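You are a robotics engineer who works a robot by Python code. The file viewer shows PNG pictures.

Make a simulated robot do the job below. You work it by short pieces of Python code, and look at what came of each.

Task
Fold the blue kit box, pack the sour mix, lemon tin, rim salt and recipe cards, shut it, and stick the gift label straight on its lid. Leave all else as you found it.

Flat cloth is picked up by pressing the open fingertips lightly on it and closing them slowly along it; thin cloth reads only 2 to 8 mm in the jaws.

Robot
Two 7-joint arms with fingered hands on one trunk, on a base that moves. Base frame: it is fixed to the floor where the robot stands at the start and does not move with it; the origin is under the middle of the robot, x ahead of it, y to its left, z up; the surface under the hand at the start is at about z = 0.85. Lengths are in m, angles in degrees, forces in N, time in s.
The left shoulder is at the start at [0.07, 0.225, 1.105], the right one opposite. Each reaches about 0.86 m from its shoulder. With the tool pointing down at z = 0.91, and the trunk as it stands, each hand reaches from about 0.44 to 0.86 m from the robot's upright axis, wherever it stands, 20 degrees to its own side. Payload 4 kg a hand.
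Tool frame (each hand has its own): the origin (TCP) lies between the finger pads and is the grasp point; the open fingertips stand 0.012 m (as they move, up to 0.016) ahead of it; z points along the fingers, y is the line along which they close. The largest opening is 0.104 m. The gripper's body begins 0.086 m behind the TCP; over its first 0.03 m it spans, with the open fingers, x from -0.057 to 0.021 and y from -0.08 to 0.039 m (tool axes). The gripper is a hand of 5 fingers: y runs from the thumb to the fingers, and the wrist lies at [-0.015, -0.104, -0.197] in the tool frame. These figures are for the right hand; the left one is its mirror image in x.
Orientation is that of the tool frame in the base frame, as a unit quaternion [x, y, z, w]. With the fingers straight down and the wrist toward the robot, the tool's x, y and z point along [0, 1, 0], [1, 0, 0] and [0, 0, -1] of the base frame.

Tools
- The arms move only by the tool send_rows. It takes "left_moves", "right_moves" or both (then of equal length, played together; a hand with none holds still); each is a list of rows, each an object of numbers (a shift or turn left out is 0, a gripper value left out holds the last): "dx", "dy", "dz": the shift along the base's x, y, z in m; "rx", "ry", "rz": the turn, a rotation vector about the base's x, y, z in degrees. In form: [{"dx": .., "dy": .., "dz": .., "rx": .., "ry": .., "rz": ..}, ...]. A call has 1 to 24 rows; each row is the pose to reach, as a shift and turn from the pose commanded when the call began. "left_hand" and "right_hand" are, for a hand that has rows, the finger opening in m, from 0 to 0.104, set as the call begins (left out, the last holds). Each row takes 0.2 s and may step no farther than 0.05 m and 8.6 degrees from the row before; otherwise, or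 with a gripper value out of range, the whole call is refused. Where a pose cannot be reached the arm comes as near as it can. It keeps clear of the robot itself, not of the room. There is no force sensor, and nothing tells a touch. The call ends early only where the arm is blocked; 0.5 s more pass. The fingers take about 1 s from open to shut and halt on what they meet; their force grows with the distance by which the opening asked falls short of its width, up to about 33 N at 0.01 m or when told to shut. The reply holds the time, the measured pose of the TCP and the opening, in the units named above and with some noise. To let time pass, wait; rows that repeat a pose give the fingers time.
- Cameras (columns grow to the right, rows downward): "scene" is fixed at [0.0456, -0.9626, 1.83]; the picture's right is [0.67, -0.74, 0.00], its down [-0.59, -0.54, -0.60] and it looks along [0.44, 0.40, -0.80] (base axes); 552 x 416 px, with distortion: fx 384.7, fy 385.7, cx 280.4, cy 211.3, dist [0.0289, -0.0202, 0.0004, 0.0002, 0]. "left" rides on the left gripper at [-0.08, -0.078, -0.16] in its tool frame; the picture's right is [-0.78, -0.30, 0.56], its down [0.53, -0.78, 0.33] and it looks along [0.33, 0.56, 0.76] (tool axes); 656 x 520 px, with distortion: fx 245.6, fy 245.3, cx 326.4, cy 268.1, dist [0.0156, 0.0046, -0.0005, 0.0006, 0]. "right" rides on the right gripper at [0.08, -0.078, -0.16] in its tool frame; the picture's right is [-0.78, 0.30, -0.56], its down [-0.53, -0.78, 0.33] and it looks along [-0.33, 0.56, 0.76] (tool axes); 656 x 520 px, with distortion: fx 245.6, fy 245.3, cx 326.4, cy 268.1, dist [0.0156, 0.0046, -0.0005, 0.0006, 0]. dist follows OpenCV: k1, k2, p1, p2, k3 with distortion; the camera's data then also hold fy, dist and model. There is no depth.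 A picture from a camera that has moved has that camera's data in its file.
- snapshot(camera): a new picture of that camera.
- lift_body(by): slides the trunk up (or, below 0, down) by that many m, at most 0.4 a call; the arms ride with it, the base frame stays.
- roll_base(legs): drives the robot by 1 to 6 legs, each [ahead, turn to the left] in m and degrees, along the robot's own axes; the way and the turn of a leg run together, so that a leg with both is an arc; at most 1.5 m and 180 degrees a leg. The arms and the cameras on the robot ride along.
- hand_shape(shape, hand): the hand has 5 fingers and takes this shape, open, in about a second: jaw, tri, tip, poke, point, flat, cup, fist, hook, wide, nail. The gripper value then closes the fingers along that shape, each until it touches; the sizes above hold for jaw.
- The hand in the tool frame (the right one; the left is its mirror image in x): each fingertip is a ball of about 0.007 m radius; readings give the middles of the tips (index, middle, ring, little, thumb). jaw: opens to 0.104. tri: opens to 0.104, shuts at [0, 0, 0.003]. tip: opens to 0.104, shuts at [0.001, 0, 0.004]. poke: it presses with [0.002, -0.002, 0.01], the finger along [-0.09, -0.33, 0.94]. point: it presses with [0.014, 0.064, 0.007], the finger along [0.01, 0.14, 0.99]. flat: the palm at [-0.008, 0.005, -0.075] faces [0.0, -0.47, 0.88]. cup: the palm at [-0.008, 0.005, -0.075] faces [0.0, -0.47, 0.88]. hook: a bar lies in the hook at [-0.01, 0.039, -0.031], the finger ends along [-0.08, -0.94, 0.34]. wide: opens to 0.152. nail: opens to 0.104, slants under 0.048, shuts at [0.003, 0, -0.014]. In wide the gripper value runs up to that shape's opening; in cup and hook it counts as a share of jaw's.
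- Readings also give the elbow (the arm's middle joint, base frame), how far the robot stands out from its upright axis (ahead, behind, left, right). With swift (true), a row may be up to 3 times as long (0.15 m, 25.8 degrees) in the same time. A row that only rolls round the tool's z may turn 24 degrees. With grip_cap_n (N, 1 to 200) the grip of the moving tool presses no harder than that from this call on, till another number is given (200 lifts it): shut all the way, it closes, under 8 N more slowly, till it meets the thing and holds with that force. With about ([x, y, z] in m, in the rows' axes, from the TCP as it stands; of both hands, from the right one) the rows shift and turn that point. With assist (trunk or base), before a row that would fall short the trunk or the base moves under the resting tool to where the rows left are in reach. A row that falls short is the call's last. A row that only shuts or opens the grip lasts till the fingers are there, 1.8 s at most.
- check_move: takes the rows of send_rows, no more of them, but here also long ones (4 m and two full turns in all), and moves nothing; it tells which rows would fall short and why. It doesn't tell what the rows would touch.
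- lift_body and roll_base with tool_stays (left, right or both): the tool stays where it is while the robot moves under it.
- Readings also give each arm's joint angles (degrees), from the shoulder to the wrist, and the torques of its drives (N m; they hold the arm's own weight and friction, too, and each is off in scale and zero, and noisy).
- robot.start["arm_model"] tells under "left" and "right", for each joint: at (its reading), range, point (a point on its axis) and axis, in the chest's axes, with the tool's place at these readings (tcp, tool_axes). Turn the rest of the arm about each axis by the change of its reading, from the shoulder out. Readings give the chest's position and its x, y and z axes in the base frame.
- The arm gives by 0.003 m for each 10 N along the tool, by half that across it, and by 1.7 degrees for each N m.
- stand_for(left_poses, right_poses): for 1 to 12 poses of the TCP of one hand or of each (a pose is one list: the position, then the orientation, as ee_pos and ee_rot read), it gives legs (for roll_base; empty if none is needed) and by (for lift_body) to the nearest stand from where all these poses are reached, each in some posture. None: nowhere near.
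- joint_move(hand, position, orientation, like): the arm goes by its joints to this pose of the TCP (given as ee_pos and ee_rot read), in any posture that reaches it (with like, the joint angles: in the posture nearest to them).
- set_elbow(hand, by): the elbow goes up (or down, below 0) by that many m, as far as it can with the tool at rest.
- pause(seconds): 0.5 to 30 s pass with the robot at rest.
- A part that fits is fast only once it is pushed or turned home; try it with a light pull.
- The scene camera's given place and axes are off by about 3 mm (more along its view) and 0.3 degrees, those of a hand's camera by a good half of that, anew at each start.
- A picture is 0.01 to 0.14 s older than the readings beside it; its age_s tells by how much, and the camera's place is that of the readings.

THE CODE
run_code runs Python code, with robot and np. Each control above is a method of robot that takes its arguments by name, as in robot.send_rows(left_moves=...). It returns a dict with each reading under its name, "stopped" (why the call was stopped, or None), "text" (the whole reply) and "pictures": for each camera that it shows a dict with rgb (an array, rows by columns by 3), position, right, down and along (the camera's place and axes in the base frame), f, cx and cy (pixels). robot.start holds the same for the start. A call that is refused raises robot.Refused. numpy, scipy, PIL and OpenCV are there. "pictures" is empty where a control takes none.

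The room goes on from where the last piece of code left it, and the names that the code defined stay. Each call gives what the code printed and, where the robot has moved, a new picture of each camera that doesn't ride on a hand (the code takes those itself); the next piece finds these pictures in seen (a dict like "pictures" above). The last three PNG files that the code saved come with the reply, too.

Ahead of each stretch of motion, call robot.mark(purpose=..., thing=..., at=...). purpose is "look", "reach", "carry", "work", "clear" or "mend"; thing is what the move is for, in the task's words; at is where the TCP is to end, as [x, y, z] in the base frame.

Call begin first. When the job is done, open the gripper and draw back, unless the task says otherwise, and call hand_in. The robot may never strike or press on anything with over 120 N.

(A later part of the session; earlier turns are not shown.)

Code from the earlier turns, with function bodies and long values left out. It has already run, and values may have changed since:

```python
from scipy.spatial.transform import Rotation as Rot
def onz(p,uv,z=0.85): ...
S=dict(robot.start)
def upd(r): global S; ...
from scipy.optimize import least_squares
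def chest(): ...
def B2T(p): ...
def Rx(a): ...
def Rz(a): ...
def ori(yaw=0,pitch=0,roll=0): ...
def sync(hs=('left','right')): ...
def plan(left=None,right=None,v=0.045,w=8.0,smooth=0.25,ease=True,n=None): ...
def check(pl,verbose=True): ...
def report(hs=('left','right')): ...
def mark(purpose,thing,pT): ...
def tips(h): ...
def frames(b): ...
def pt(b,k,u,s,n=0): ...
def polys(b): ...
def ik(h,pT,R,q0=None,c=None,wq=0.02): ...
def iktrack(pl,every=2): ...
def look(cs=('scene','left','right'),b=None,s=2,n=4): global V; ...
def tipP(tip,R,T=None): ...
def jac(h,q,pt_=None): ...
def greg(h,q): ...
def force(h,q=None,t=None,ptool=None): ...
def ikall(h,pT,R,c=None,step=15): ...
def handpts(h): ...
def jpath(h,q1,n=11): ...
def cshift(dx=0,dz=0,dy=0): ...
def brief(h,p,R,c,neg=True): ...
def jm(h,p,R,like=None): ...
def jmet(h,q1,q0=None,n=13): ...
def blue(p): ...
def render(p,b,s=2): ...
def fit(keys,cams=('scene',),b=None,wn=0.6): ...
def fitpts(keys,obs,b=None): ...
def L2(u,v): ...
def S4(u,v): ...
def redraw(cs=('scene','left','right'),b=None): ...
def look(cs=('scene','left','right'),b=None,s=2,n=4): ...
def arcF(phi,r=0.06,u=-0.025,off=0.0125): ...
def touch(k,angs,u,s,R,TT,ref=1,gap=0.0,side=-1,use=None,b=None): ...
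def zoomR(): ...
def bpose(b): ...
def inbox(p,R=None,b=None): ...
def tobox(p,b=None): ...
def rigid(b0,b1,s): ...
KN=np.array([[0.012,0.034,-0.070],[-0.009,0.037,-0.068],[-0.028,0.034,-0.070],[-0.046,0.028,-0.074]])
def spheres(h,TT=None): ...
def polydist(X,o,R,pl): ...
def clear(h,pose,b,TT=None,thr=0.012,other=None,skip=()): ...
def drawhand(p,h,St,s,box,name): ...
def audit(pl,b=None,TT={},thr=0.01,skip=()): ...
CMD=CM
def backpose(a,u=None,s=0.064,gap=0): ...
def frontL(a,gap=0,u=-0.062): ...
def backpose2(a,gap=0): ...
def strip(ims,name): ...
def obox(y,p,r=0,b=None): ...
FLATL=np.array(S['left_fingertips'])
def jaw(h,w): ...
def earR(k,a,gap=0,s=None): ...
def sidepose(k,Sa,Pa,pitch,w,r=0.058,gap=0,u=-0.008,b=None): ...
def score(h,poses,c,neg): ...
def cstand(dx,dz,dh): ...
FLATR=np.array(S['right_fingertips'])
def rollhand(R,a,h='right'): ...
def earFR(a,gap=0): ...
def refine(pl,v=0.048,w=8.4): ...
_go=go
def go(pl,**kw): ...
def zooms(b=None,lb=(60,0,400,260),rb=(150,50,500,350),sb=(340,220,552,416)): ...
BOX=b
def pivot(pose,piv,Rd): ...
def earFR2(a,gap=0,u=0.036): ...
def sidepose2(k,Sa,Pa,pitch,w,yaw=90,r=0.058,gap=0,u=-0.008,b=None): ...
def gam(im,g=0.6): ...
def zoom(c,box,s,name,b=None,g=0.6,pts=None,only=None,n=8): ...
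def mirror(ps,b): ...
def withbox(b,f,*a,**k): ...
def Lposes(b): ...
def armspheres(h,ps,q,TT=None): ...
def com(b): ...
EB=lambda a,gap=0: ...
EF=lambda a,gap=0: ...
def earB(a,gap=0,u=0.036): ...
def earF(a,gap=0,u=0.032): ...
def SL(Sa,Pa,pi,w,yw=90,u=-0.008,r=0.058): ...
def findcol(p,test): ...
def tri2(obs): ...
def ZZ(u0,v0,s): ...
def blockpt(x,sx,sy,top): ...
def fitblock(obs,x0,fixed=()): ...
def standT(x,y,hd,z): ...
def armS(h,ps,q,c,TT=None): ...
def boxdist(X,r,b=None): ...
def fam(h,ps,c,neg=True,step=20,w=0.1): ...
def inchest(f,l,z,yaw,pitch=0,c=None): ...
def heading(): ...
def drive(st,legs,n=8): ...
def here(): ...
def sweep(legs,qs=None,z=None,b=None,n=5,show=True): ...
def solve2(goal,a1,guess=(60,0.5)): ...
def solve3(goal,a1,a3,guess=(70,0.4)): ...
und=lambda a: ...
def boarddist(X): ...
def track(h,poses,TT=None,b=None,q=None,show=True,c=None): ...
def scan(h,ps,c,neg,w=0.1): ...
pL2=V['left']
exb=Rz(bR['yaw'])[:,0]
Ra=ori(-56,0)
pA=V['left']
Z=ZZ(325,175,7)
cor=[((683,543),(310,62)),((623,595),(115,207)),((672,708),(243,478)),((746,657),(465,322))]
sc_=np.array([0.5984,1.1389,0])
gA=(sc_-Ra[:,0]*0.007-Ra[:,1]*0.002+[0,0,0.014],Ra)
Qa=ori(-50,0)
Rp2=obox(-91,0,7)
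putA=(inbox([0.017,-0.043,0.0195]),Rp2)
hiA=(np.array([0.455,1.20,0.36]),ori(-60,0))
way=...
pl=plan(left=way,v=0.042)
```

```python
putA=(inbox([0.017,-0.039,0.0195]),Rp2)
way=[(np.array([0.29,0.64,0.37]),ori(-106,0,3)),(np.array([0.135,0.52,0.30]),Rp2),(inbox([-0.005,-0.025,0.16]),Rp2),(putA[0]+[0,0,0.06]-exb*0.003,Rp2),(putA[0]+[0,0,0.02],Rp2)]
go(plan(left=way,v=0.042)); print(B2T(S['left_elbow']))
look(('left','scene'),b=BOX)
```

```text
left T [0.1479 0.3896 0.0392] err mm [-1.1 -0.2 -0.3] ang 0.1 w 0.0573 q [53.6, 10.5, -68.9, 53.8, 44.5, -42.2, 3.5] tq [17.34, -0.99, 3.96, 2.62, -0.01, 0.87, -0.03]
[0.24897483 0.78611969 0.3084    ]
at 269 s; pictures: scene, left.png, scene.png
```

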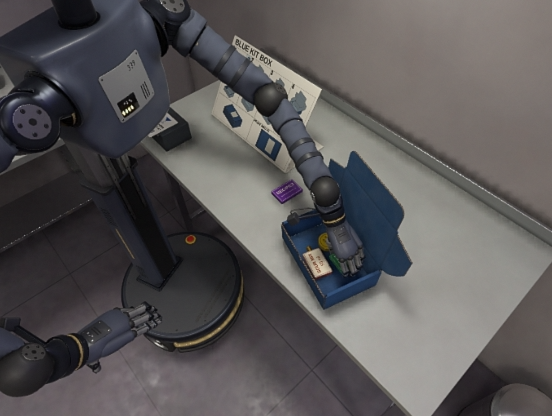

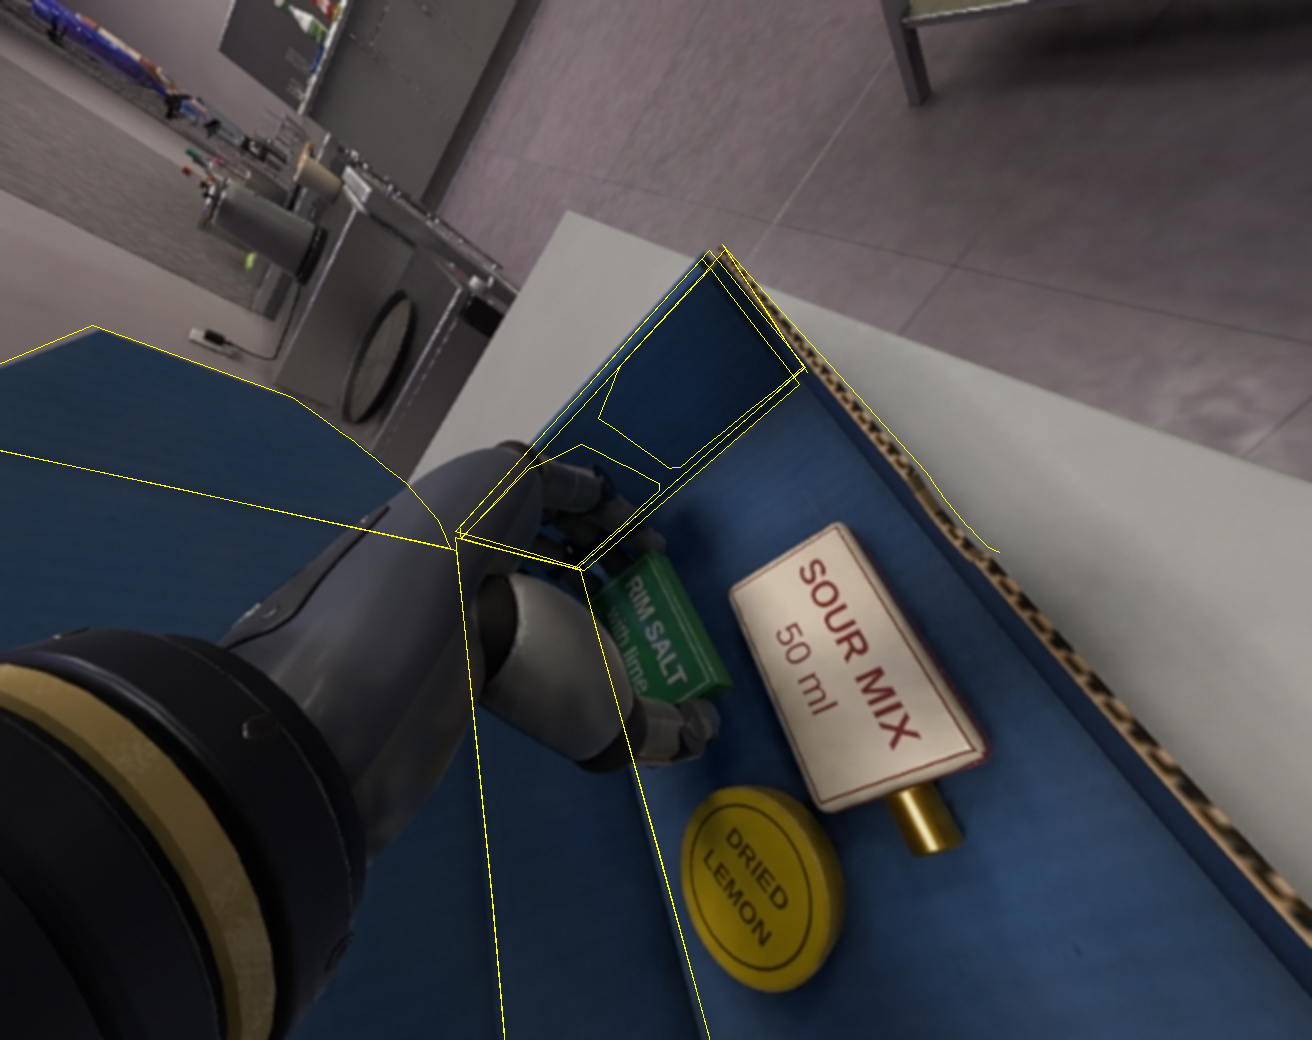

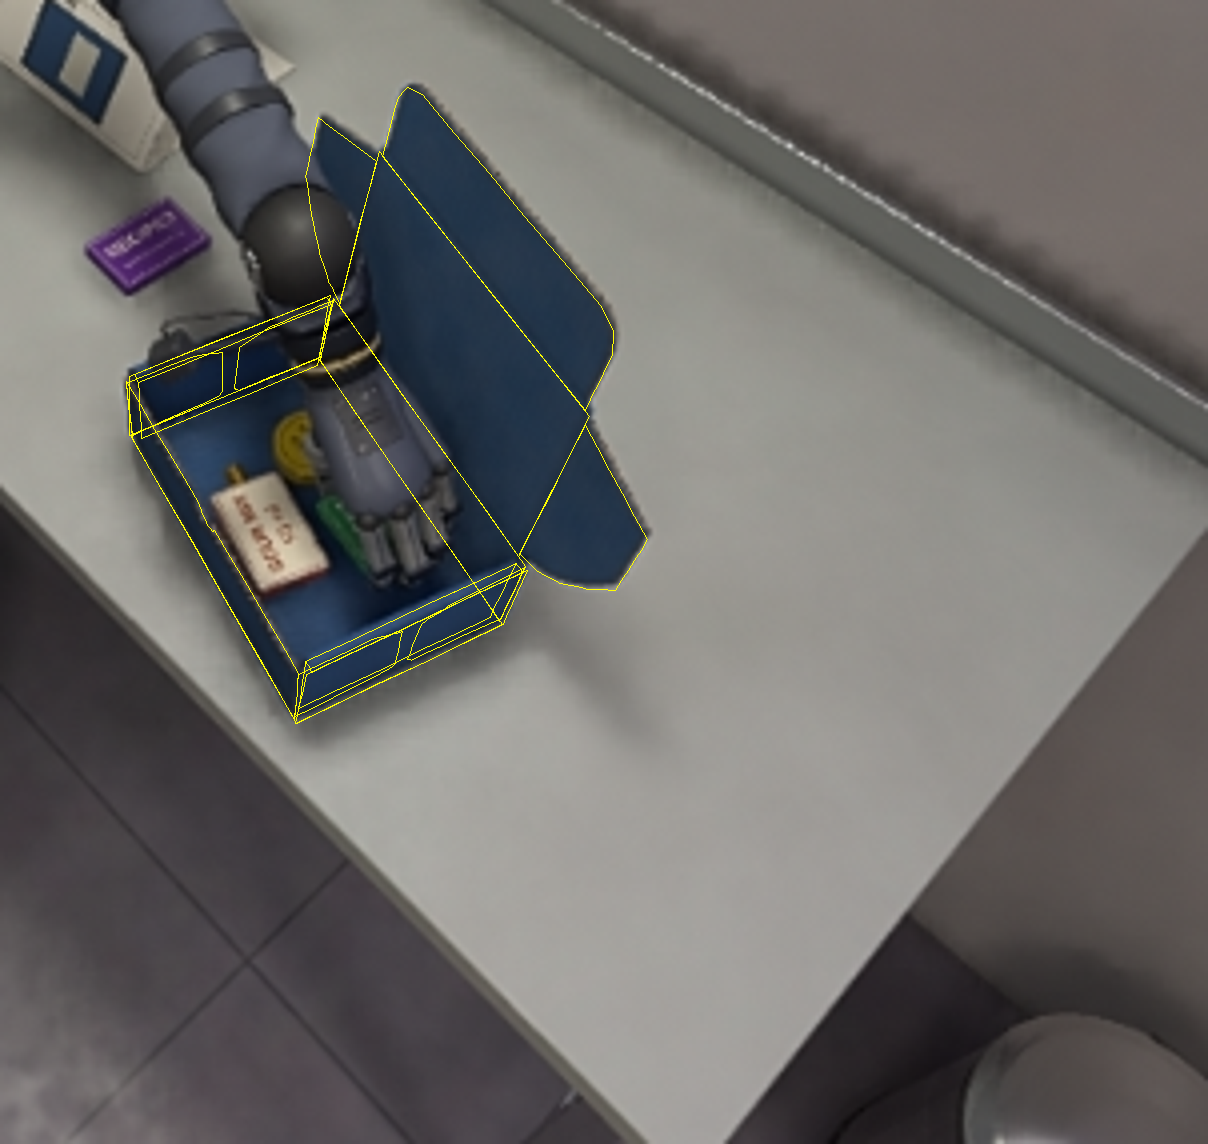

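```python
putA=(inbox([0.018,-0.039,0.019]),Rp2)
go(plan(left=[putA],n=2)); print(force('left'))
mark('clear','rim salt',putA[0]+[0,0,0.15])
_go({'left':[CMD['left']]},lw=0.074); print(S['left_fingertips'])
look(('left',))
print(np.round(FLATR,4),np.round(FLATL,4))
```

```text
left T [0.1486 0.3888 0.019 ] err mm [-1.3 -0.8  0. ] ang 0.2 w 0.0573 q [52.6, 8.5, -68.9, 48.8, 45.4, -38.9, 0.9] tq [18.23, -1.01, 3.5, 3.36, -0.07, 0.8, 0.06]
[-0.5  1.5  1.1]
left T [0.1488 0.3889 0.0193] err mm [-1.1 -0.6  0.3] ang 0.2 w 0.0738 q [52.7, 8.6, -68.9, 48.9, 45.3, -38.9, 1.0] tq [17.9, -0.5, 3.67, 3.43, 0.06, 0.82, 0.04]
[[-0.006, 0.0448, 0.0041], [0.0113, 0.0441, 0.0044], [0.0268, 0.0449, 0.0003], [0.0429, 0.0454, -0.0148], [-0.0003, -0.0463, 0.0028]]
[[ 0.0116  0.0959 -0.0245]
 [-0.0098  0.1061 -0.0191]
 [-0.0327  0.0978 -0.0236]
 [-0.0547  0.0728 -0.0326]
 [ 0.04    0.0574 -0.0467]] [[-0.0113  0.0953 -0.0215]
 [ 0.0113  0.1057 -0.0183]
 [ 0.033   0.097  -0.024 ]
 [ 0.0548  0.0764 -0.0355]
 [-0.0411  0.0557 -0.0475]]
at 271 s; pictures: scene, left.png
```

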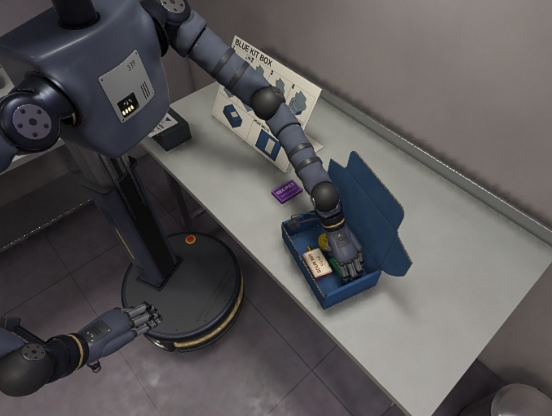

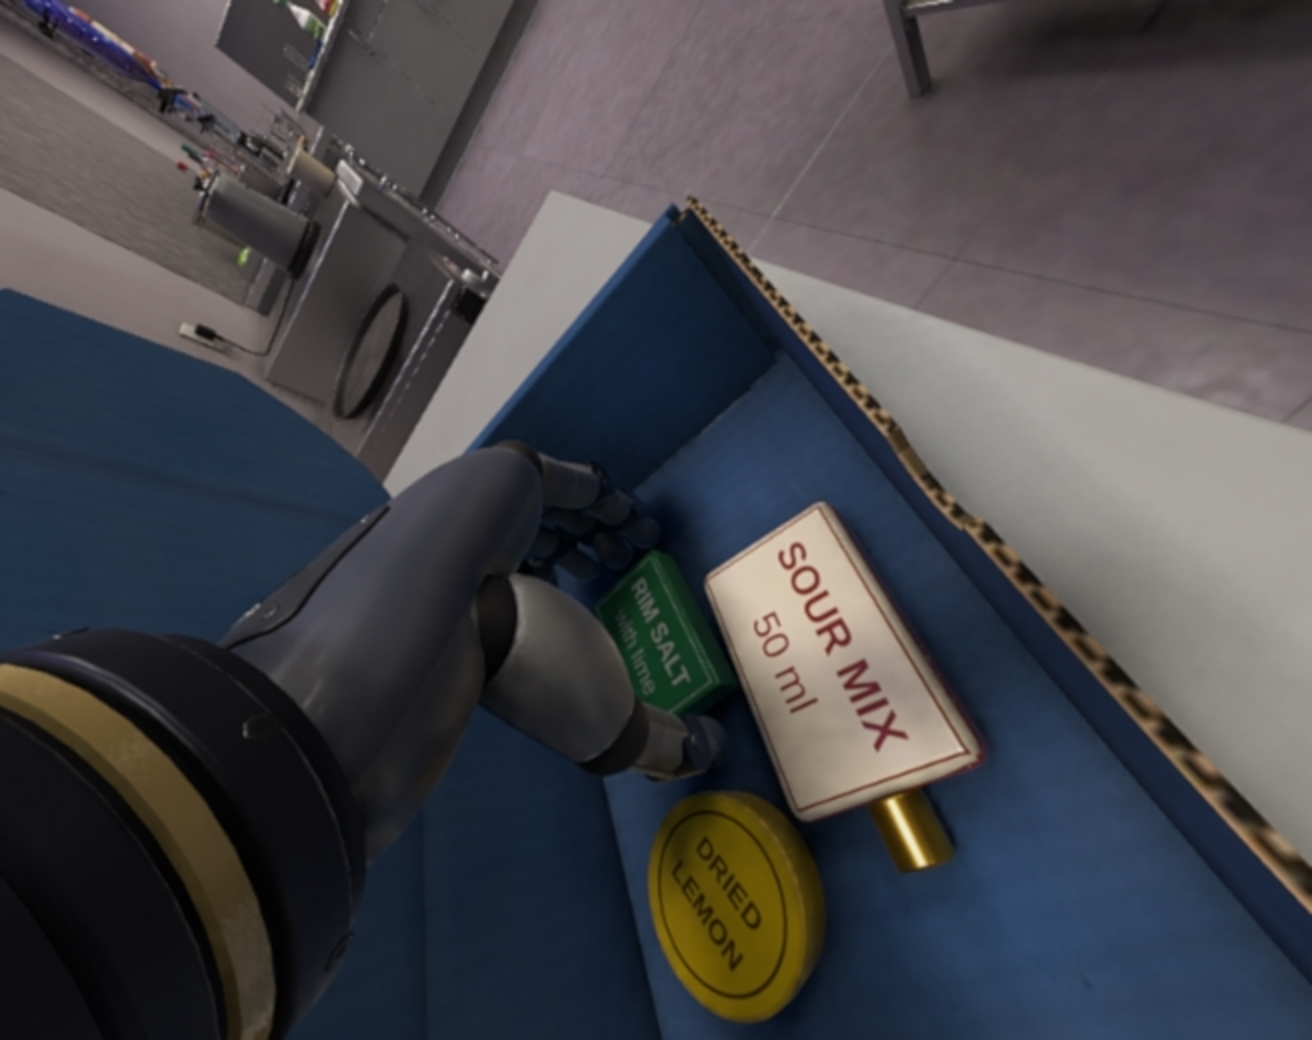

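```python
dF=np.array([0,0.882,0.471]); nF=np.array([0,-0.471,0.882]); MF=np.c_[[1,0,0],dF,nF]
def flatR(D,N):
    D=np.asarray(D,float)/np.linalg.norm(D); N=np.asarray(N,float); N=N-D*(N@D); N/=np.linalg.norm(N); return np.c_[np.cross(D,N),D,N]@MF.T
def rv(a,deg): return Rot.from_rotvec(np.asarray(a,float)/np.linalg.norm(a)*np.radians(deg)).as_matrix()
def sideR(h,al,be,ga=0,b=None):
    sg=1 if h=='right' else -1; a=np.radians(al)
    N=np.array([-np.sin(a),sg*np.cos(a),0]); Dh=np.array([np.cos(a),sg*np.sin(a),0]); D=Dh*np.cos(np.radians(be))-np.array([0,0,1])*np.sin(np.radians(be))
    G=rv(Dh,-sg*ga); return Rz((b or BOX)['yaw'])@flatR(G@D,G@N)
def downR(al,yaw=0,b=None,roll=0):
    a=np.radians(al); return Rz((b or BOX)['yaw']+yaw)@Rx(roll)@flatR([np.cos(a),0,-np.sin(a)],[-np.sin(a),0,-np.cos(a)])
FL={'left':np.array(FLATL),'right':np.array(FLATR)}
def fingerpts(h):
    m=np.array([1 if h=='right' else -1,1,1.]); return np.vstack([np.linspace(np.array(KN[i])*m,FL[h][i],24)[8:] for i in range(4)])
def settle(h,R,k,b,ref,target,gap=0.0):
    "slide the flat hand along its palm normal until the fingers touch panel k"
    o,Rk,pl=frames(b)[k]; N=R@nF; F=fingerpts(h)@R.T; p=np.asarray(target,float)-R@ref-N*0.06
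    for it in range(60):
        d=polydist(p+F,o,Rk,pl).min()-0.0085-gap
        if d<1e-5: break
        p=p+N*d
    return p,R
print(np.round(KN,3), np.round(sideR('right',20,35,0,dict(yaw=0))@MF,2))
def flappose(h,phi,th,al,be,ga,u,e,b=None,gap=0):
    k='LR' if h=='right' else 'LL'; bb=dict(b or BOX); bb.update({'LL':phi,'LR':phi,'L':th})
    R=sideR(h,al,be,ga,bb); Dh=Rz(bb['yaw'])@np.array([np.cos(np.radians(al)),(1 if h=='right' else -1)*np.sin(np.radians(al)),0])
    tgt=pt(bb,k,u,0.069)+Dh*e if phi<90-al else pt(bb,k,u,0.069-e,-0.0085)
    return settle(h,R,k,bb,FL[h][0],tgt,gap),bb
BT=dict(BOX,T=66.)
keys=[(0,0,25,35,0,0.118,0.028),(20,8,20,35,0,0.118,0.028),(50,6,14,35,0,0.118,0.028),(78,5,14,35,0,0.122,0.032),(99,6,18,35,0,0.13,0.04),(99,30,20,35,0,0.13,0.04),(98,58,20,38,0,0.13,0.04)]
FP={h:[flappose(h,*k,b=BT) for k in keys] for h in ('left','right')}
for ps,bb in FP['right']: print(np.round(tobox(ps[0]+ps[1]@FL['right'][0]),3),clear('right',ps,bb,FL['right'],0.02))
def stand(D,z,dy=0,dh=0):
    p=inbox([-D,dy,0]); return standT(p[0],p[1],BOX['yaw']+dh,z)
def best(h,ps,c,neg):
    o=[(int(q[2]),int(q[4]),int(q[5]),int(q[6]),int(el[2]*100)) for q,m,el in ikall(h,*ps,c,30) if (q[5]<0)==neg and m>3 and -100<q[2]<15 and q[0]<130]
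    return sorted(o)
for D,z in ((0.52,0.5),(0.56,0.55)):
    c=stand(D,z); print(D,z)
    for i in (0,2,4,6): print(' R j6>0',i,best('right',FP['right'][i][0],c,False))
    for i in (0,2,4,6): print(' L j6<0',i,best('left',FP['left'][i][0],c,True))
```

```text
[[ 0.012  0.034 -0.07 ]
 [-0.009  0.037 -0.068]
 [-0.028  0.034 -0.07 ]
 [-0.046  0.028 -0.074]] [[ 0.54  0.77 -0.34]
 [ 0.2   0.28  0.94]
 [ 0.82 -0.57  0.  ]]
[ 0.115 -0.178  0.198] {'LR': ('ring', 1)}
[ 0.076 -0.179  0.195] {'LR': ('ring', 0)}
[ 0.051 -0.161  0.194] {'LR': ('ring', 0)}
[ 0.042 -0.131  0.2  ] {'LR': ('mid', 0)}
[ 0.043 -0.118  0.208] {'T': ('thumb', 8), 'LR': ('idx', 0)}
[-0.005 -0.118  0.18 ] {'T': ('thumb', 11), 'LR': ('idx', 0)}
[-0.041 -0.119  0.127] {'F': ('lit', 12), 'FR': ('ring', 6), 'L': ('thumb', 8), 'T': ('thumb', 11), 'LR': ('idx', 0), 'SR': ('ring', 3), 'PR': ('ring', 3), 'IR': ('ring', 6)}
0.52 0.5
 R j6>0 0 [(-94, -63, 15, -120, 43), (-40, -91, 38, -109, 32), (-11, -106, 62, -114, 23), (8, -122, 84, -124, 19)]
 R j6>0 2 [(-90, -159, 20, -23, 41), (-34, -131, 36, -70, 30), (-9, -128, 57, -94, 21), (6, -135, 77, -113, 17)]
 R j6>0 4 [(-90, -154, 23, -28, 41), (-39, -132, 40, -69, 29), (-13, -130, 61, -92, 20), (2, -137, 80, -112, 17)]
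 R j6>0 6 [(-35, -139, 33, -74, 28), (-11, -130, 53, -102, 21), (3, -133, 73, -123, 17)]
 L j6<0 0 [(-94, 115, -15, 60, 43), (-40, 87, -38, 70, 32), (-10, 72, -62, 65, 23), (9, 57, -84, 55, 19)]
 L j6<0 2 [(-90, 20, -20, 156, 42), (-34, 48, -37, 109, 30), (-9, 51, -58, 86, 21), (6, 44, -78, 66, 17)]
 L j6<0 4 [(-90, 25, -23, 150, 41), (-38, 48, -40, 109, 29), (-13, 49, -61, 87, 20), (3, 43, -81, 67, 17)]
 L j6<0 6 [(-88, 1, -21, 162, 38), (-35, 41, -33, 105, 28), (-11, 49, -53, 77, 21), (4, 46, -73, 56, 17)]
0.56 0.55
 R j6>0 0 [(-93, -42, 16, -144, 45), (-47, -83, 36, -122, 36), (-16, -103, 57, -124, 28), (6, -121, 76, -133, 25)]
 R j6>0 2 [(-41, -126, 30, -79, 33), (-14, -126, 50, -101, 25), (5, -133, 69, -120, 22)]
 R j6>0 4 [(-90, -154, 16, -31, 43), (-44, -127, 33, -78, 33), (-17, -127, 53, -100, 25), (2, -135, 72, -119, 22)]
 R j6>0 6 [(-42, -132, 27, -83, 31), (-15, -126, 47, -110, 25), (3, -132, 67, -129, 22)]
 L j6<0 0 [(-93, 136, -16, 36, 45), (-47, 96, -36, 57, 36), (-16, 76, -57, 55, 28), (6, 58, -76, 46, 25)]
 L j6<0 2 [(-90, 18, -14, 155, 44), (-42, 53, -30, 100, 33), (-14, 53, -50, 78, 25), (5, 46, -69, 59, 22)]
 L j6<0 4 [(-90, 26, -16, 147, 44), (-44, 52, -33, 100, 33), (-16, 52, -54, 78, 25), (2, 44, -73, 60, 22)]
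 L j6<0 6 [(-89, 0, -15, 164, 40), (-41, 48, -27, 96, 31), (-15, 53, -47, 69, 25), (3, 48, -67, 50, 22)]
at 271 s; pictures: none, as the robot has not moved
```

```python
tl=inchest(0.47,0.22,0.375,-55,0); print(tl[0])
way=[(putA[0]+[0,0,0.06]-exb*0.004,Rp2),(inbox([-0.01,-0.02,0.17]),Rp2),(np.array([0.13,0.52,0.32]),ori(-112,0,4)),tl]
pl=plan(left=way,v=0.045); audit(pl,BOX,{},0.012)
ql=track('left',pl['left'][1::2]+[tl],None,BOX); print(check(pl,False)['text'])
goal=np.r_[inbox([-0.52,0,0])[:2],BOX['yaw']]; st=here()
Lg=lambda v:[[0,-89.5-st[2]],[v[0],0],[-0.04,goal[2]+89.5],[v[1],0]]
v_=least_squares(lambda v:np.array(drive(st,Lg(v),4)[-1][:2])-goal[:2],[0.5,-0.2]).x
legs=[[round(float(a),3),round(float(t),1)] for a,t in Lg(v_)]; print(goal,legs)
sweep(legs,{'left':ql,'right':S['right_joint angles']},n=4)
```

```text
[0.255896   0.64396901 0.375     ]
left 0 {'PR': ('link', 9), 'IR': ('link', 8)}
left 0 [0.144 0.394 0.084] [ 55  14 -68  63  43 -49   8] e 0.0 0.0 elbow [0.27 0.79 0.32] board 0.107(-1) wall 0.338 arm-box T 0.040
left 1 [0.132 0.42  0.167] [ 59  19 -66  80  44 -62  14] e 0.0 0.0 elbow [0.3  0.8  0.34] board 0.089(-1) wall 0.306 arm-box T 0.070
left 2 [0.129 0.466 0.242] [ 62  26 -63  96  50 -72  18] e 0.0 0.0 elbow [0.33 0.81 0.37] board 0.077(-1) wall 0.273 arm-box T 0.126
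left 3 [0.145 0.521 0.307] [ 65  35 -57 108  60 -79  18] e 0.0 0.0 elbow [0.37 0.84 0.39] board 0.078(-1) wall 0.237 arm-box T 0.189
left 4 [0.194 0.582 0.347] [ 65  47 -50 115  75 -80   9] e 0.0 0.0 elbow [0.41 0.9  0.41] board 0.085(-1) wall 0.199 arm-box T 0.241
left 5 [0.245 0.634 0.37 ] [ 62  59 -42 117  89 -80  -3] e 0.0 0.0 elbow [0.43 0.97 0.43] board 0.100(-1) wall 0.177 arm-box T 0.289
left 6 [0.256 0.644 0.375] [ 62  61 -41 116  92 -80  -6] e 0.0 0.0 elbow [0.43 0.98 0.43] board 0.104(-1) wall 0.174 arm-box T 0.299
every row is in reach
left fingertips at the last pose, as now bent (base frame): [[0.646, -0.518, 1.221], [0.659, -0.528, 1.221], [0.671, -0.539, 1.225], [0.683, -0.55, 1.239], [0.707, -0.451, 1.222]]
[ -0.35585272   0.57707538 -16.2       ] [[0.0, -21.4], [0.513, 0.0], [-0.04, 73.3], [-0.223, 0.0]]
-0.12 1.00  -68 | l tcp [0.26 0.64 0.38] board 0.10 box T 0.10 minX 0.05 minz 0.36 | r tcp [-0.38  0.52  0.2 ] board 0.67 box F 0.38 minX -0.67 minz 0.19
-0.12 1.00  -73 | l tcp [0.22 0.61 0.38] board 0.10 box T 0.09 minX 0.05 minz 0.36 | r tcp [-0.43  0.54  0.2 ] board 0.70 box F 0.43 minX -0.70 minz 0.19
-0.12 1.00  -79 | l tcp [0.18 0.58 0.38] board 0.10 box T 0.11 minX 0.05 minz 0.36 | r tcp [-0.47  0.57  0.2 ] board 0.72 box F 0.48 minX -0.71 minz 0.19
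-0.12 1.00  -84 | l tcp [0.14 0.55 0.38] board 0.11 box T 0.13 minX 0.05 minz 0.36 | r tcp [-0.51  0.61  0.2 ] board 0.73 box F 0.52 minX -0.73 minz 0.19
-0.12 1.00  -90 | l tcp [0.1  0.53 0.38] board 0.11 box T 0.15 minX 0.04 minz 0.36 | r tcp [-0.54  0.64  0.2 ] board 0.73 box F 0.57 minX -0.74 minz 0.19
-0.12 0.87  -90 | l tcp [0.1  0.4  0.38] board 0.14 box T 0.11 minX 0.04 minz 0.36 | r tcp [-0.54  0.52  0.2 ] board 0.73 box F 0.53 minX -0.74 minz 0.19
-0.12 0.74  -90 | l tcp [0.1  0.27 0.38] board 0.23 box T 0.09 minX 0.04 minz 0.36 | r tcp [-0.54  0.39  0.2 ] board 0.74 box F 0.51 minX -0.73 minz 0.19
-0.12 0.61  -90 | l tcp [0.1  0.15 0.38] board 0.33 box T 0.09 minX 0.05 minz 0.36 | r tcp [-0.54  0.26  0.2 ] board 0.76 box F 0.51 minX -0.73 minz 0.19
-0.12 0.49  -90 | l tcp [0.1  0.02 0.38] board 0.44 box T 0.10 minX 0.05 minz 0.36 | r tcp [-0.54  0.13  0.2 ] board 0.80 box F 0.50 minX -0.73 minz 0.19
-0.12 0.50  -71 | l tcp [0.24 0.12 0.38] board 0.30 box T 0.09 minX 0.05 minz 0.36 | r tcp [-0.41  0.03  0.2 ] board 0.80 box F 0.48 minX -0.68 minz 0.19
-0.13 0.50  -53 | l tcp [0.33 0.26 0.38] board 0.15 box T 0.13 minX 0.04 minz 0.36 | r tcp [-0.25 -0.03  0.2 ] board 0.79 box SR 0.41 minX -0.59 minz 0.19
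-0.13 0.51  -35 | l tcp [0.38 0.43 0.38] board 0.13 box T 0.13 minX -0.01 minz 0.36 | r tcp [-0.08 -0.03  0.2 ] board 0.76 box LR 0.29 minX -0.45 minz 0.19
-0.14 0.51  -16 | l tcp [0.37 0.59 0.38] board 0.17 box T 0.13 minX -0.07 minz 0.36 | r tcp [0.08 0.01 0.2 ] board 0.72 box LR 0.16 minX -0.29 minz 0.19
-0.20 0.53  -16 | l tcp [0.32 0.61 0.38] board 0.19 box T 0.10 minX -0.13 minz 0.36 | r tcp [0.02 0.03 0.2 ] board 0.73 box LR 0.17 minX -0.35 minz 0.19
-0.25 0.55  -16 | l tcp [0.26 0.63 0.38] board 0.22 box T 0.09 minX -0.18 minz 0.36 | r tcp [-0.03  0.04  0.2 ] board 0.73 box LR 0.20 minX -0.40 minz 0.19
-0.30 0.56  -16 | l tcp [0.21 0.64 0.38] board 0.25 box T 0.11 minX -0.23 minz 0.36 | r tcp [-0.08  0.06  0.2 ] board 0.74 box LR 0.23 minX -0.45 minz 0.19
-0.36 0.58  -16 | l tcp [0.16 0.66 0.38] board 0.28 box T 0.14 minX -0.29 minz 0.36 | r tcp [-0.14  0.08  0.2 ] board 0.75 box SR 0.26 minX -0.51 minz 0.19
at 271 s; pictures: scene
```

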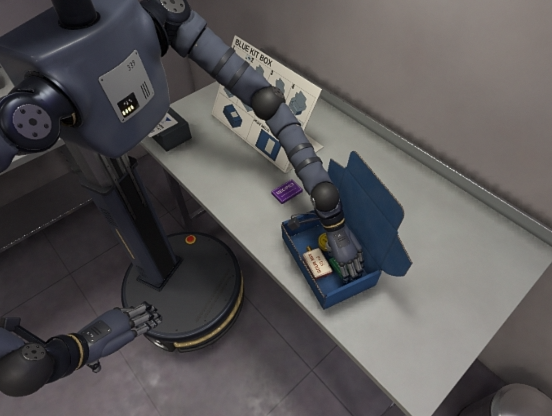

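```python
go(pl); print(B2T(S['left_elbow']))
assert B2T(S['left_elbow'])[2]>0.40
cardp=np.array([0.236,0.692,0.013])
mark('reach','recipe cards',cardp)
r=upd(robot.roll_base(legs=legs)); sync(); print(here(),tobox(B2T(chest()[0]))); report()
look(b=BOX)
```

```text
left T [0.254  0.6416 0.3757] err mm [-1.9 -2.4  0.7] ang 0.2 w 0.074 q [63.3, 61.8, -42.5, 116.4, 92.5, -79.6, -5.0] tq [12.09, 4.51, 5.3, -0.97, 0.1, 0.8, 0.05]
[0.43087521 0.97933654 0.438     ]
(np.float64(-0.34966443782171214), np.float64(0.5686107134291686), np.float64(-14.81093931457398)) [-0.51169587 -0.00640209  0.498     ]
left T [0.1614 0.6584 0.3765] err mm [0. 0. 0.] ang 0.0 w 0.074 q [63.4, 61.8, -42.4, 116.4, 92.6, -79.7, -5.1] tq [11.58, 5.09, 5.88, -0.27, 0.16, 0.84, 0.02]
right T [-0.1168  0.0709  0.1986] err mm [0. 0. 0.] ang 0.0 w 0.1165 q [27.8, 97.6, -54.3, 102.2, -40.5, 59.1, 83.0] tq [5.17, 12.36, 6.48, 0.31, 0.7, 0.08, -0.04]
at 283 s; pictures: scene, scene.png, left.png, right.png
```

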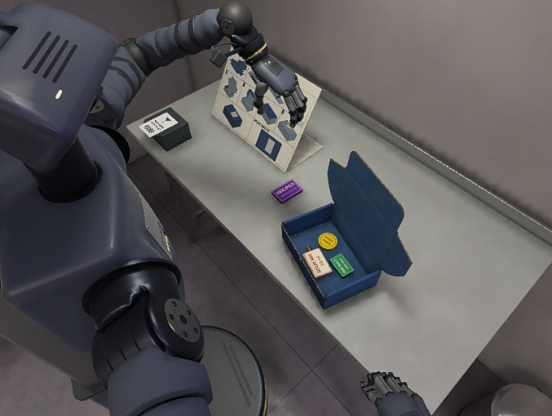

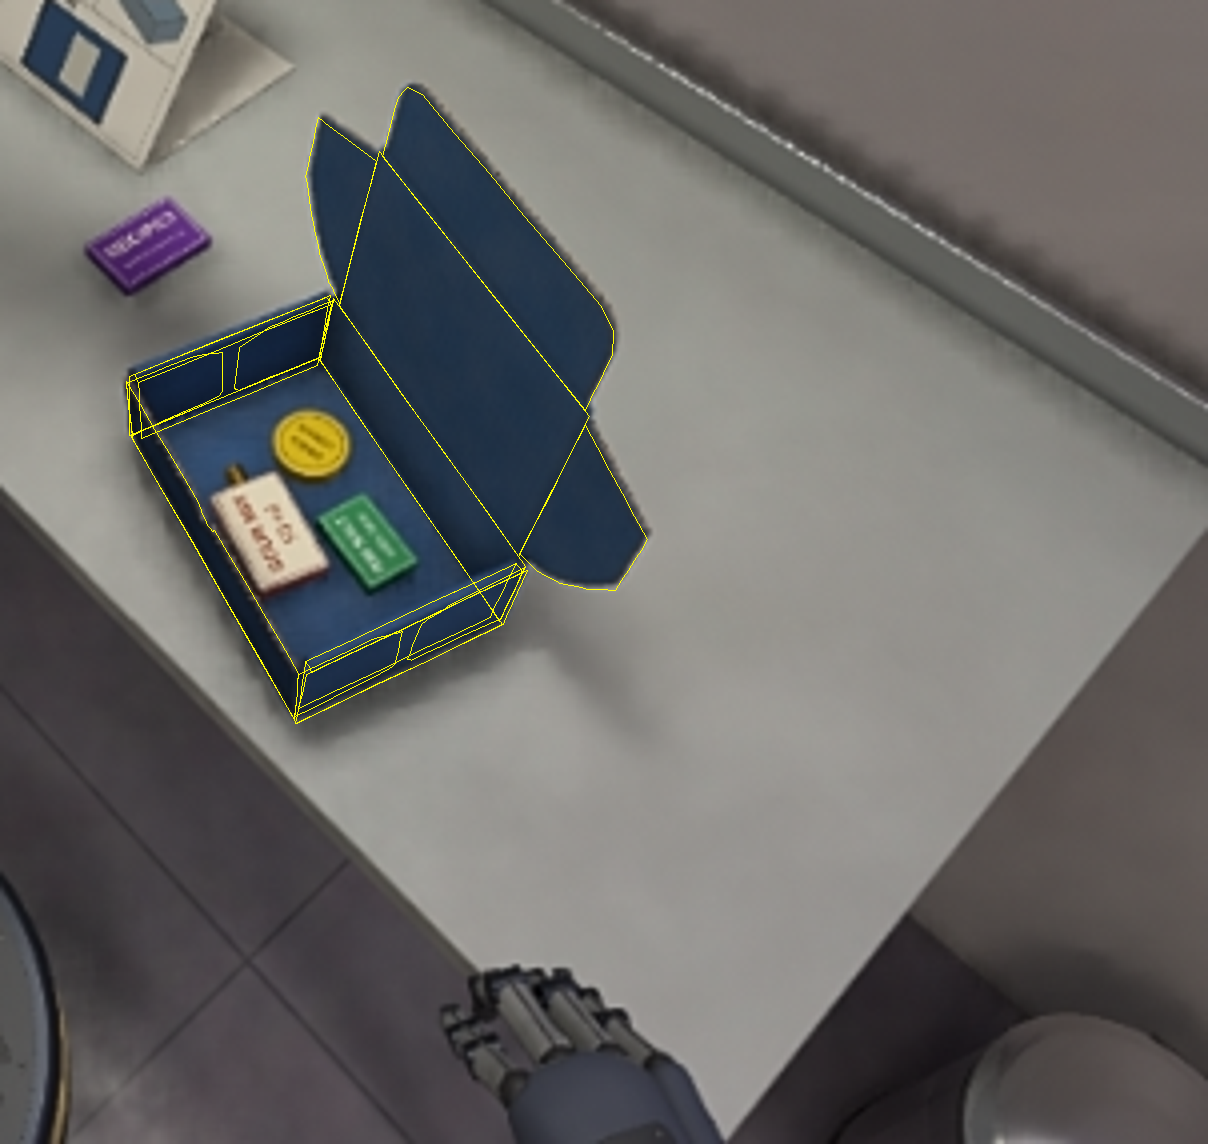

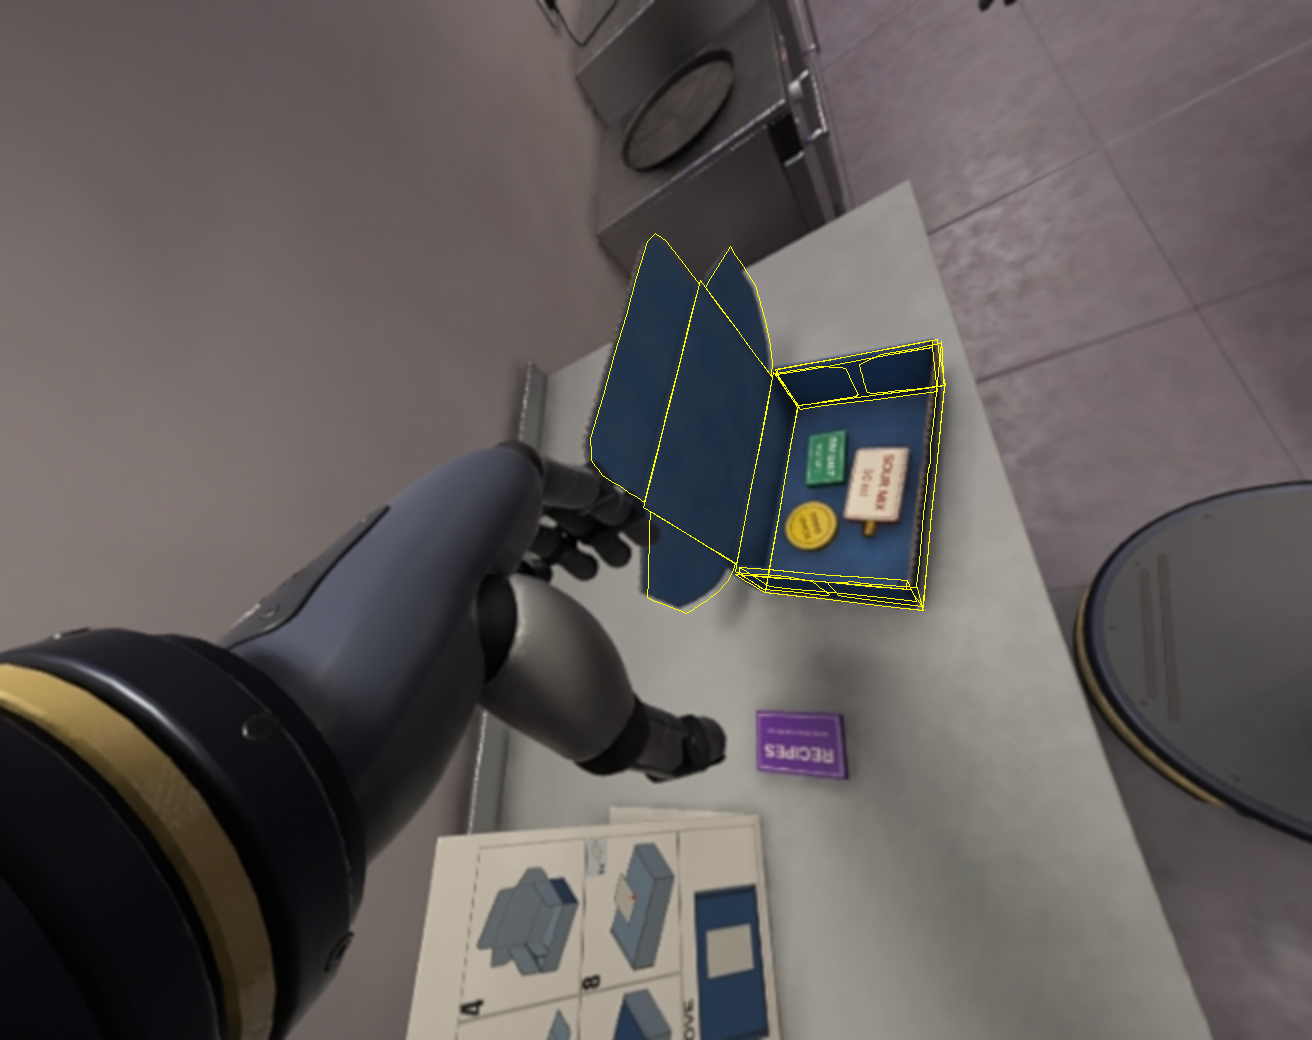

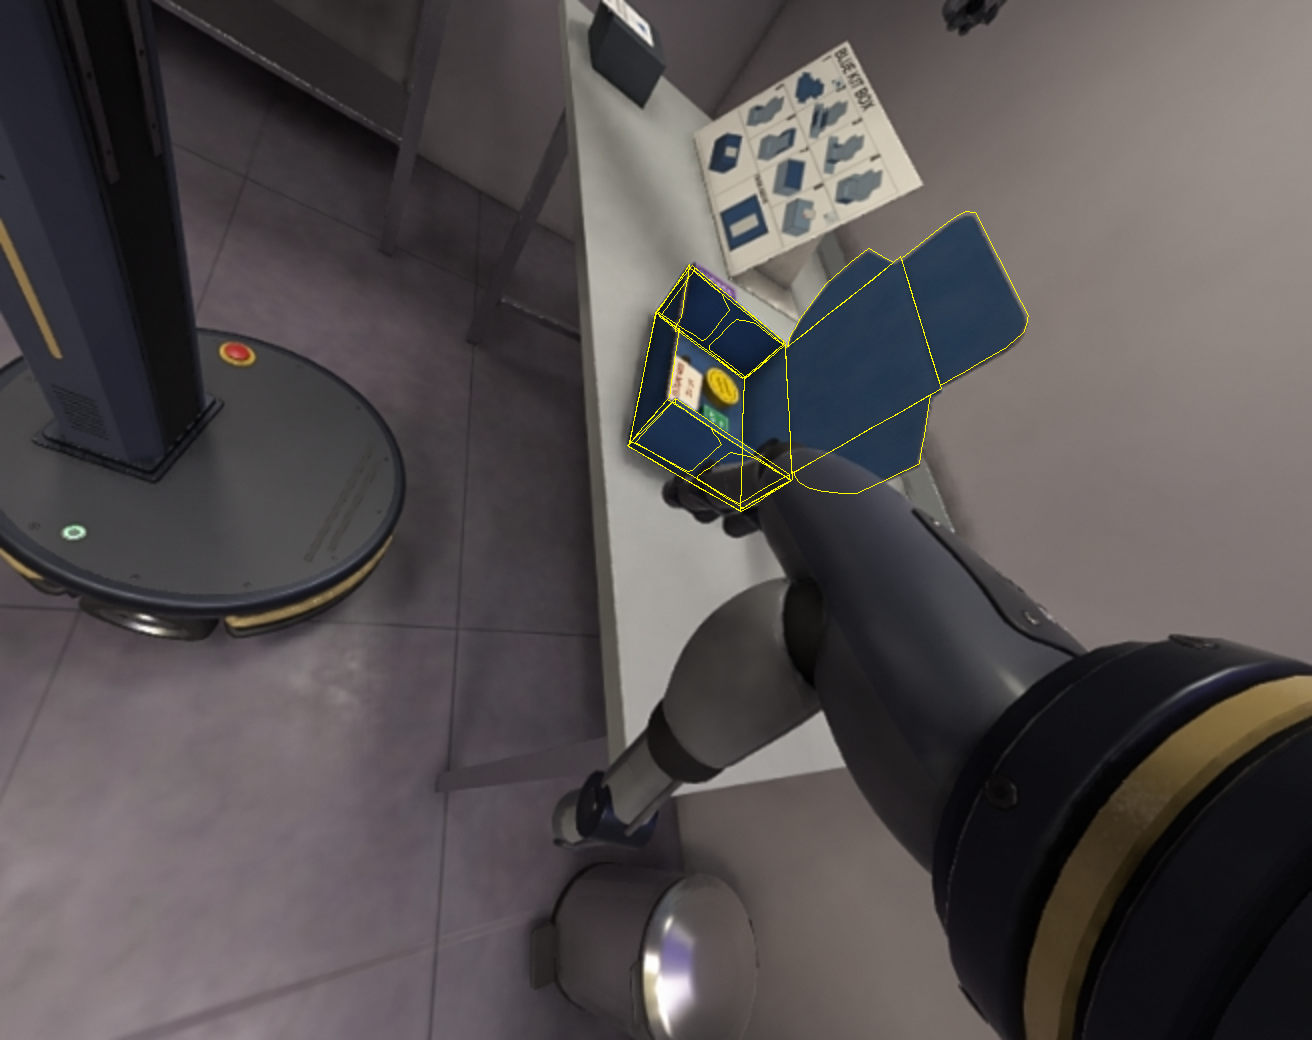

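```python
pC=V['left']; cc=np.array([B2T(onz(pC,L2(*uv),0.8625)) for uv in ((756,711),(842,714),(847,778),(757,770))]); print(np.round(cc,4),cc.mean(0))
Rc_=ori(-94.5,0); preC=(np.array([0.228,0.696,0.05]),Rc_)
pl=plan(left=[(np.array([0.205,0.70,0.2]),ori(-90,0)),preC],v=0.045)
audit(pl,BOX,{'left':jaw('left',0.082)},0.04); track('left',pl['left'][1::2]+[(cardp,Rc_)],jaw('left',0.082),BOX)
go(pl,lw=0.082)
look(('left',))
```

```text
[[0.2766 0.6606 0.0125]
 [0.1884 0.6673 0.0125]
 [0.193  0.7229 0.0125]
 [0.2813 0.7174 0.0125]] [0.23482075 0.69203529 0.0125    ]
left 8 {'table': ('mid', 39)}
left 0 [0.177 0.673 0.314] [ 55  63 -44 112  94 -74 -21] e 0.0 0.0 elbow [-0.01  1.01  0.42] board 0.235(-44) wall 0.426 arm-box T 0.305
left 1 [0.197 0.691 0.229] [ 47  61 -46 102  96 -69 -42] e 0.0 0.0 elbow [-0.02  1.01  0.39] board 0.181(-36) wall 0.411 arm-box LL 0.264
left 2 [0.214 0.698 0.142] [ 42  55 -49  89  96 -67 -59] e 0.0 0.0 elbow [-0.02  0.99  0.36] board 0.120(-36) wall 0.385 arm-box LL 0.210
left 3 [0.226 0.696 0.065] [ 39  48 -51  76  95 -64 -71] e 0.0 0.0 elbow [-0.01  0.96  0.33] board 0.071(-36) wall 0.369 arm-box LL 0.176
left 4 [0.236 0.692 0.013] [ 39  41 -52  64  95 -63 -80] e 0.0 0.0 elbow [-0.01  0.92  0.3 ] board 0.040(-36) wall 0.358 arm-box LL 0.163
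left T [0.2271 0.6965 0.0496] err mm [-0.9  0.5 -0.4] ang 0.1 w 0.0818 q [38.5, 46.1, -50.6, 72.8, 94.9, -64.1, -73.9] tq [12.63, 7.99, 5.1, 2.54, 0.66, 0.38, 0.05]
at 285 s; pictures: scene, left.png
```

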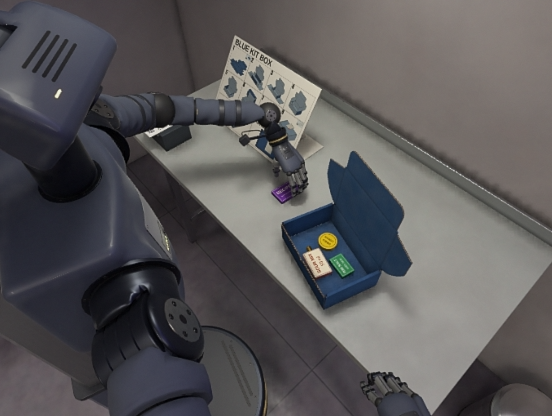

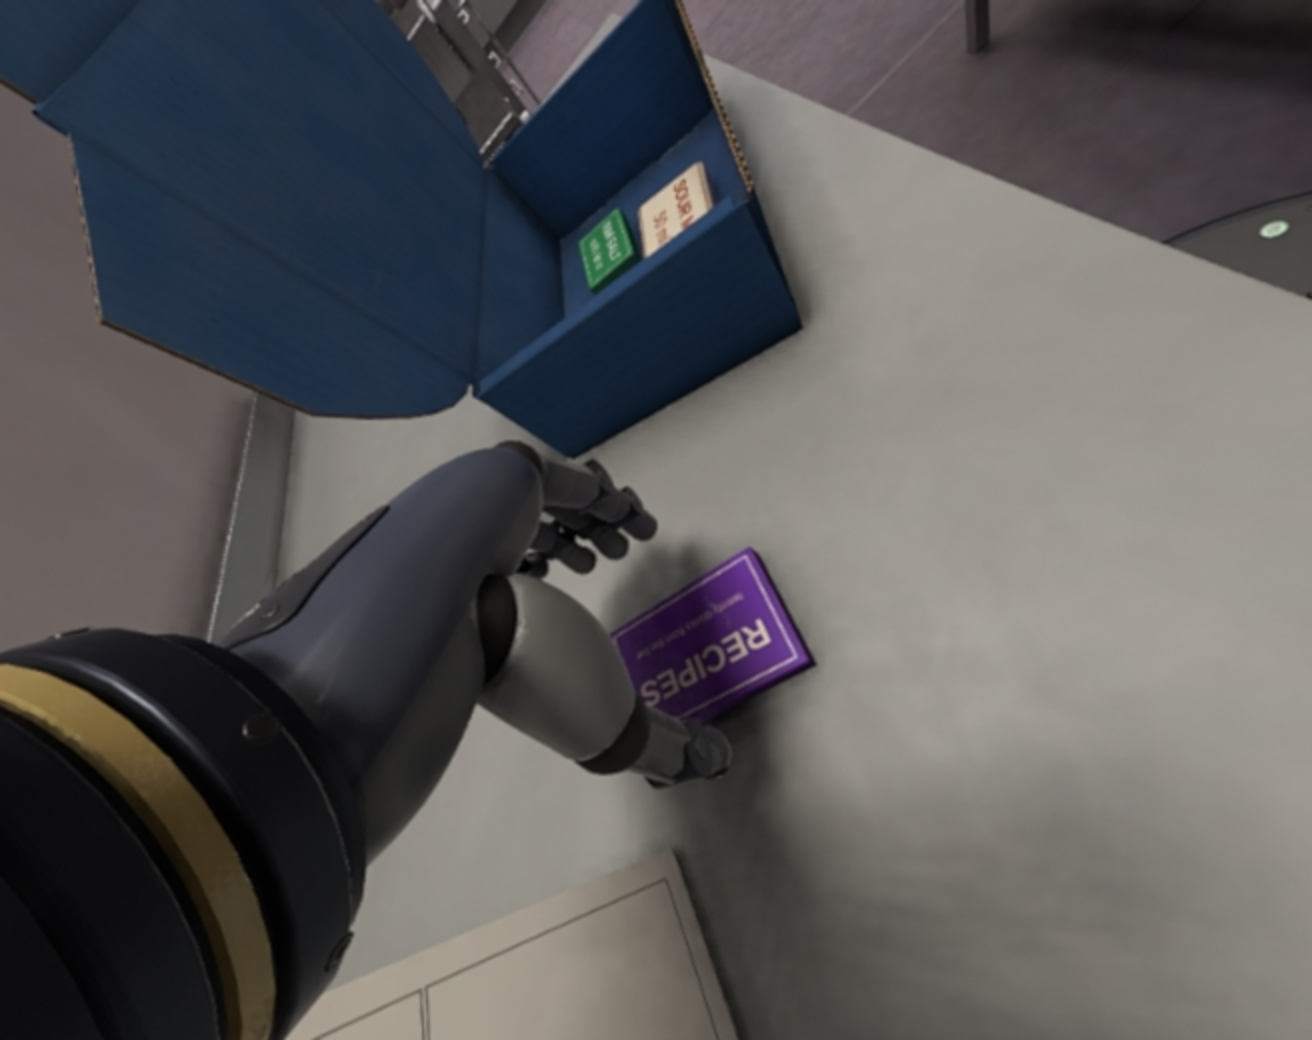

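```python
pC2=V['left']; PK4=dict(V)
a_=tri2([(pC,L2(842,714)),(pC2,L2(749,548))]); b_=tri2([(pC,L2(847,778)),(pC2,L2(811,660))]); print(a_,b_)
e0=B2T(onz(pC2,L2(749,548),0.862)); e1=B2T(onz(pC2,L2(811,660),0.862)); e2=B2T(onz(pC2,L2(612,633),0.862)); print(e0,e1,e2)
cc_=(e0+e1)/2+Rz(-4.5)@np.array([0.044,0,0]); cc_[2]=0; print(cc_)
gC=(cc_-Rc_[:,0]*0.004+[0,0,0.0132],Rc_)
assert np.linalg.norm(cc_[:2]-[0.235,0.692])<0.006
go({'left':[(gC[0]+[0,0,0.018],Rc_),(gC[0]+[0,0,0.004],Rc_),gC]}); print(force('left'))
_go({'left':[CMD['left']]},lw=0.0,grip_cap_n=15)
print(np.round((tips('left')-cc_)@Rc_,4),force('left'))
look(('left',))
```

```text
(array([0.18936587, 0.66706001, 0.00935141]), [array([-0.1, -0. ]), array([ 0.2, -0.1])]) (array([0.19392723, 0.72329059, 0.00606179]), [array([0.4, 0.1]), array([-0.9,  0.3])])
[0.18907794 0.66849907 0.012     ] [0.19206767 0.72510836 0.012     ] [0.27248737 0.661455   0.012     ]
[0.23443717 0.69335152 0.        ]
left T [0.2287 0.6926 0.0129] err mm [-1.7 -1.1 -0.3] ang 0.1 w 0.0818 q [37.2, 42.2, -50.7, 66.1, 94.6, -62.5, -78.8] tq [13.11, 7.59, 4.26, 2.61, 0.65, 0.34, 0.01]
[-1.  -0.3  1.4]
left T [0.2289 0.6927 0.0132] err mm [-1.5 -1.  -0. ] ang 0.3 w 0.0519 q [37.2, 42.3, -50.7, 66.2, 94.5, -62.4, -78.8] tq [12.93, 7.17, 5.14, 2.54, 0.78, 0.33, -0.02]
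[[-0.011   0.0346 -0.0085]
 [ 0.0058  0.0335 -0.0092]
 [ 0.0221  0.0331 -0.0133]
 [ 0.0365  0.0308 -0.0256]
 [-0.0067 -0.0343 -0.0101]] [-1.  -0.1  0.6]
at 288 s; pictures: scene, left.png
```

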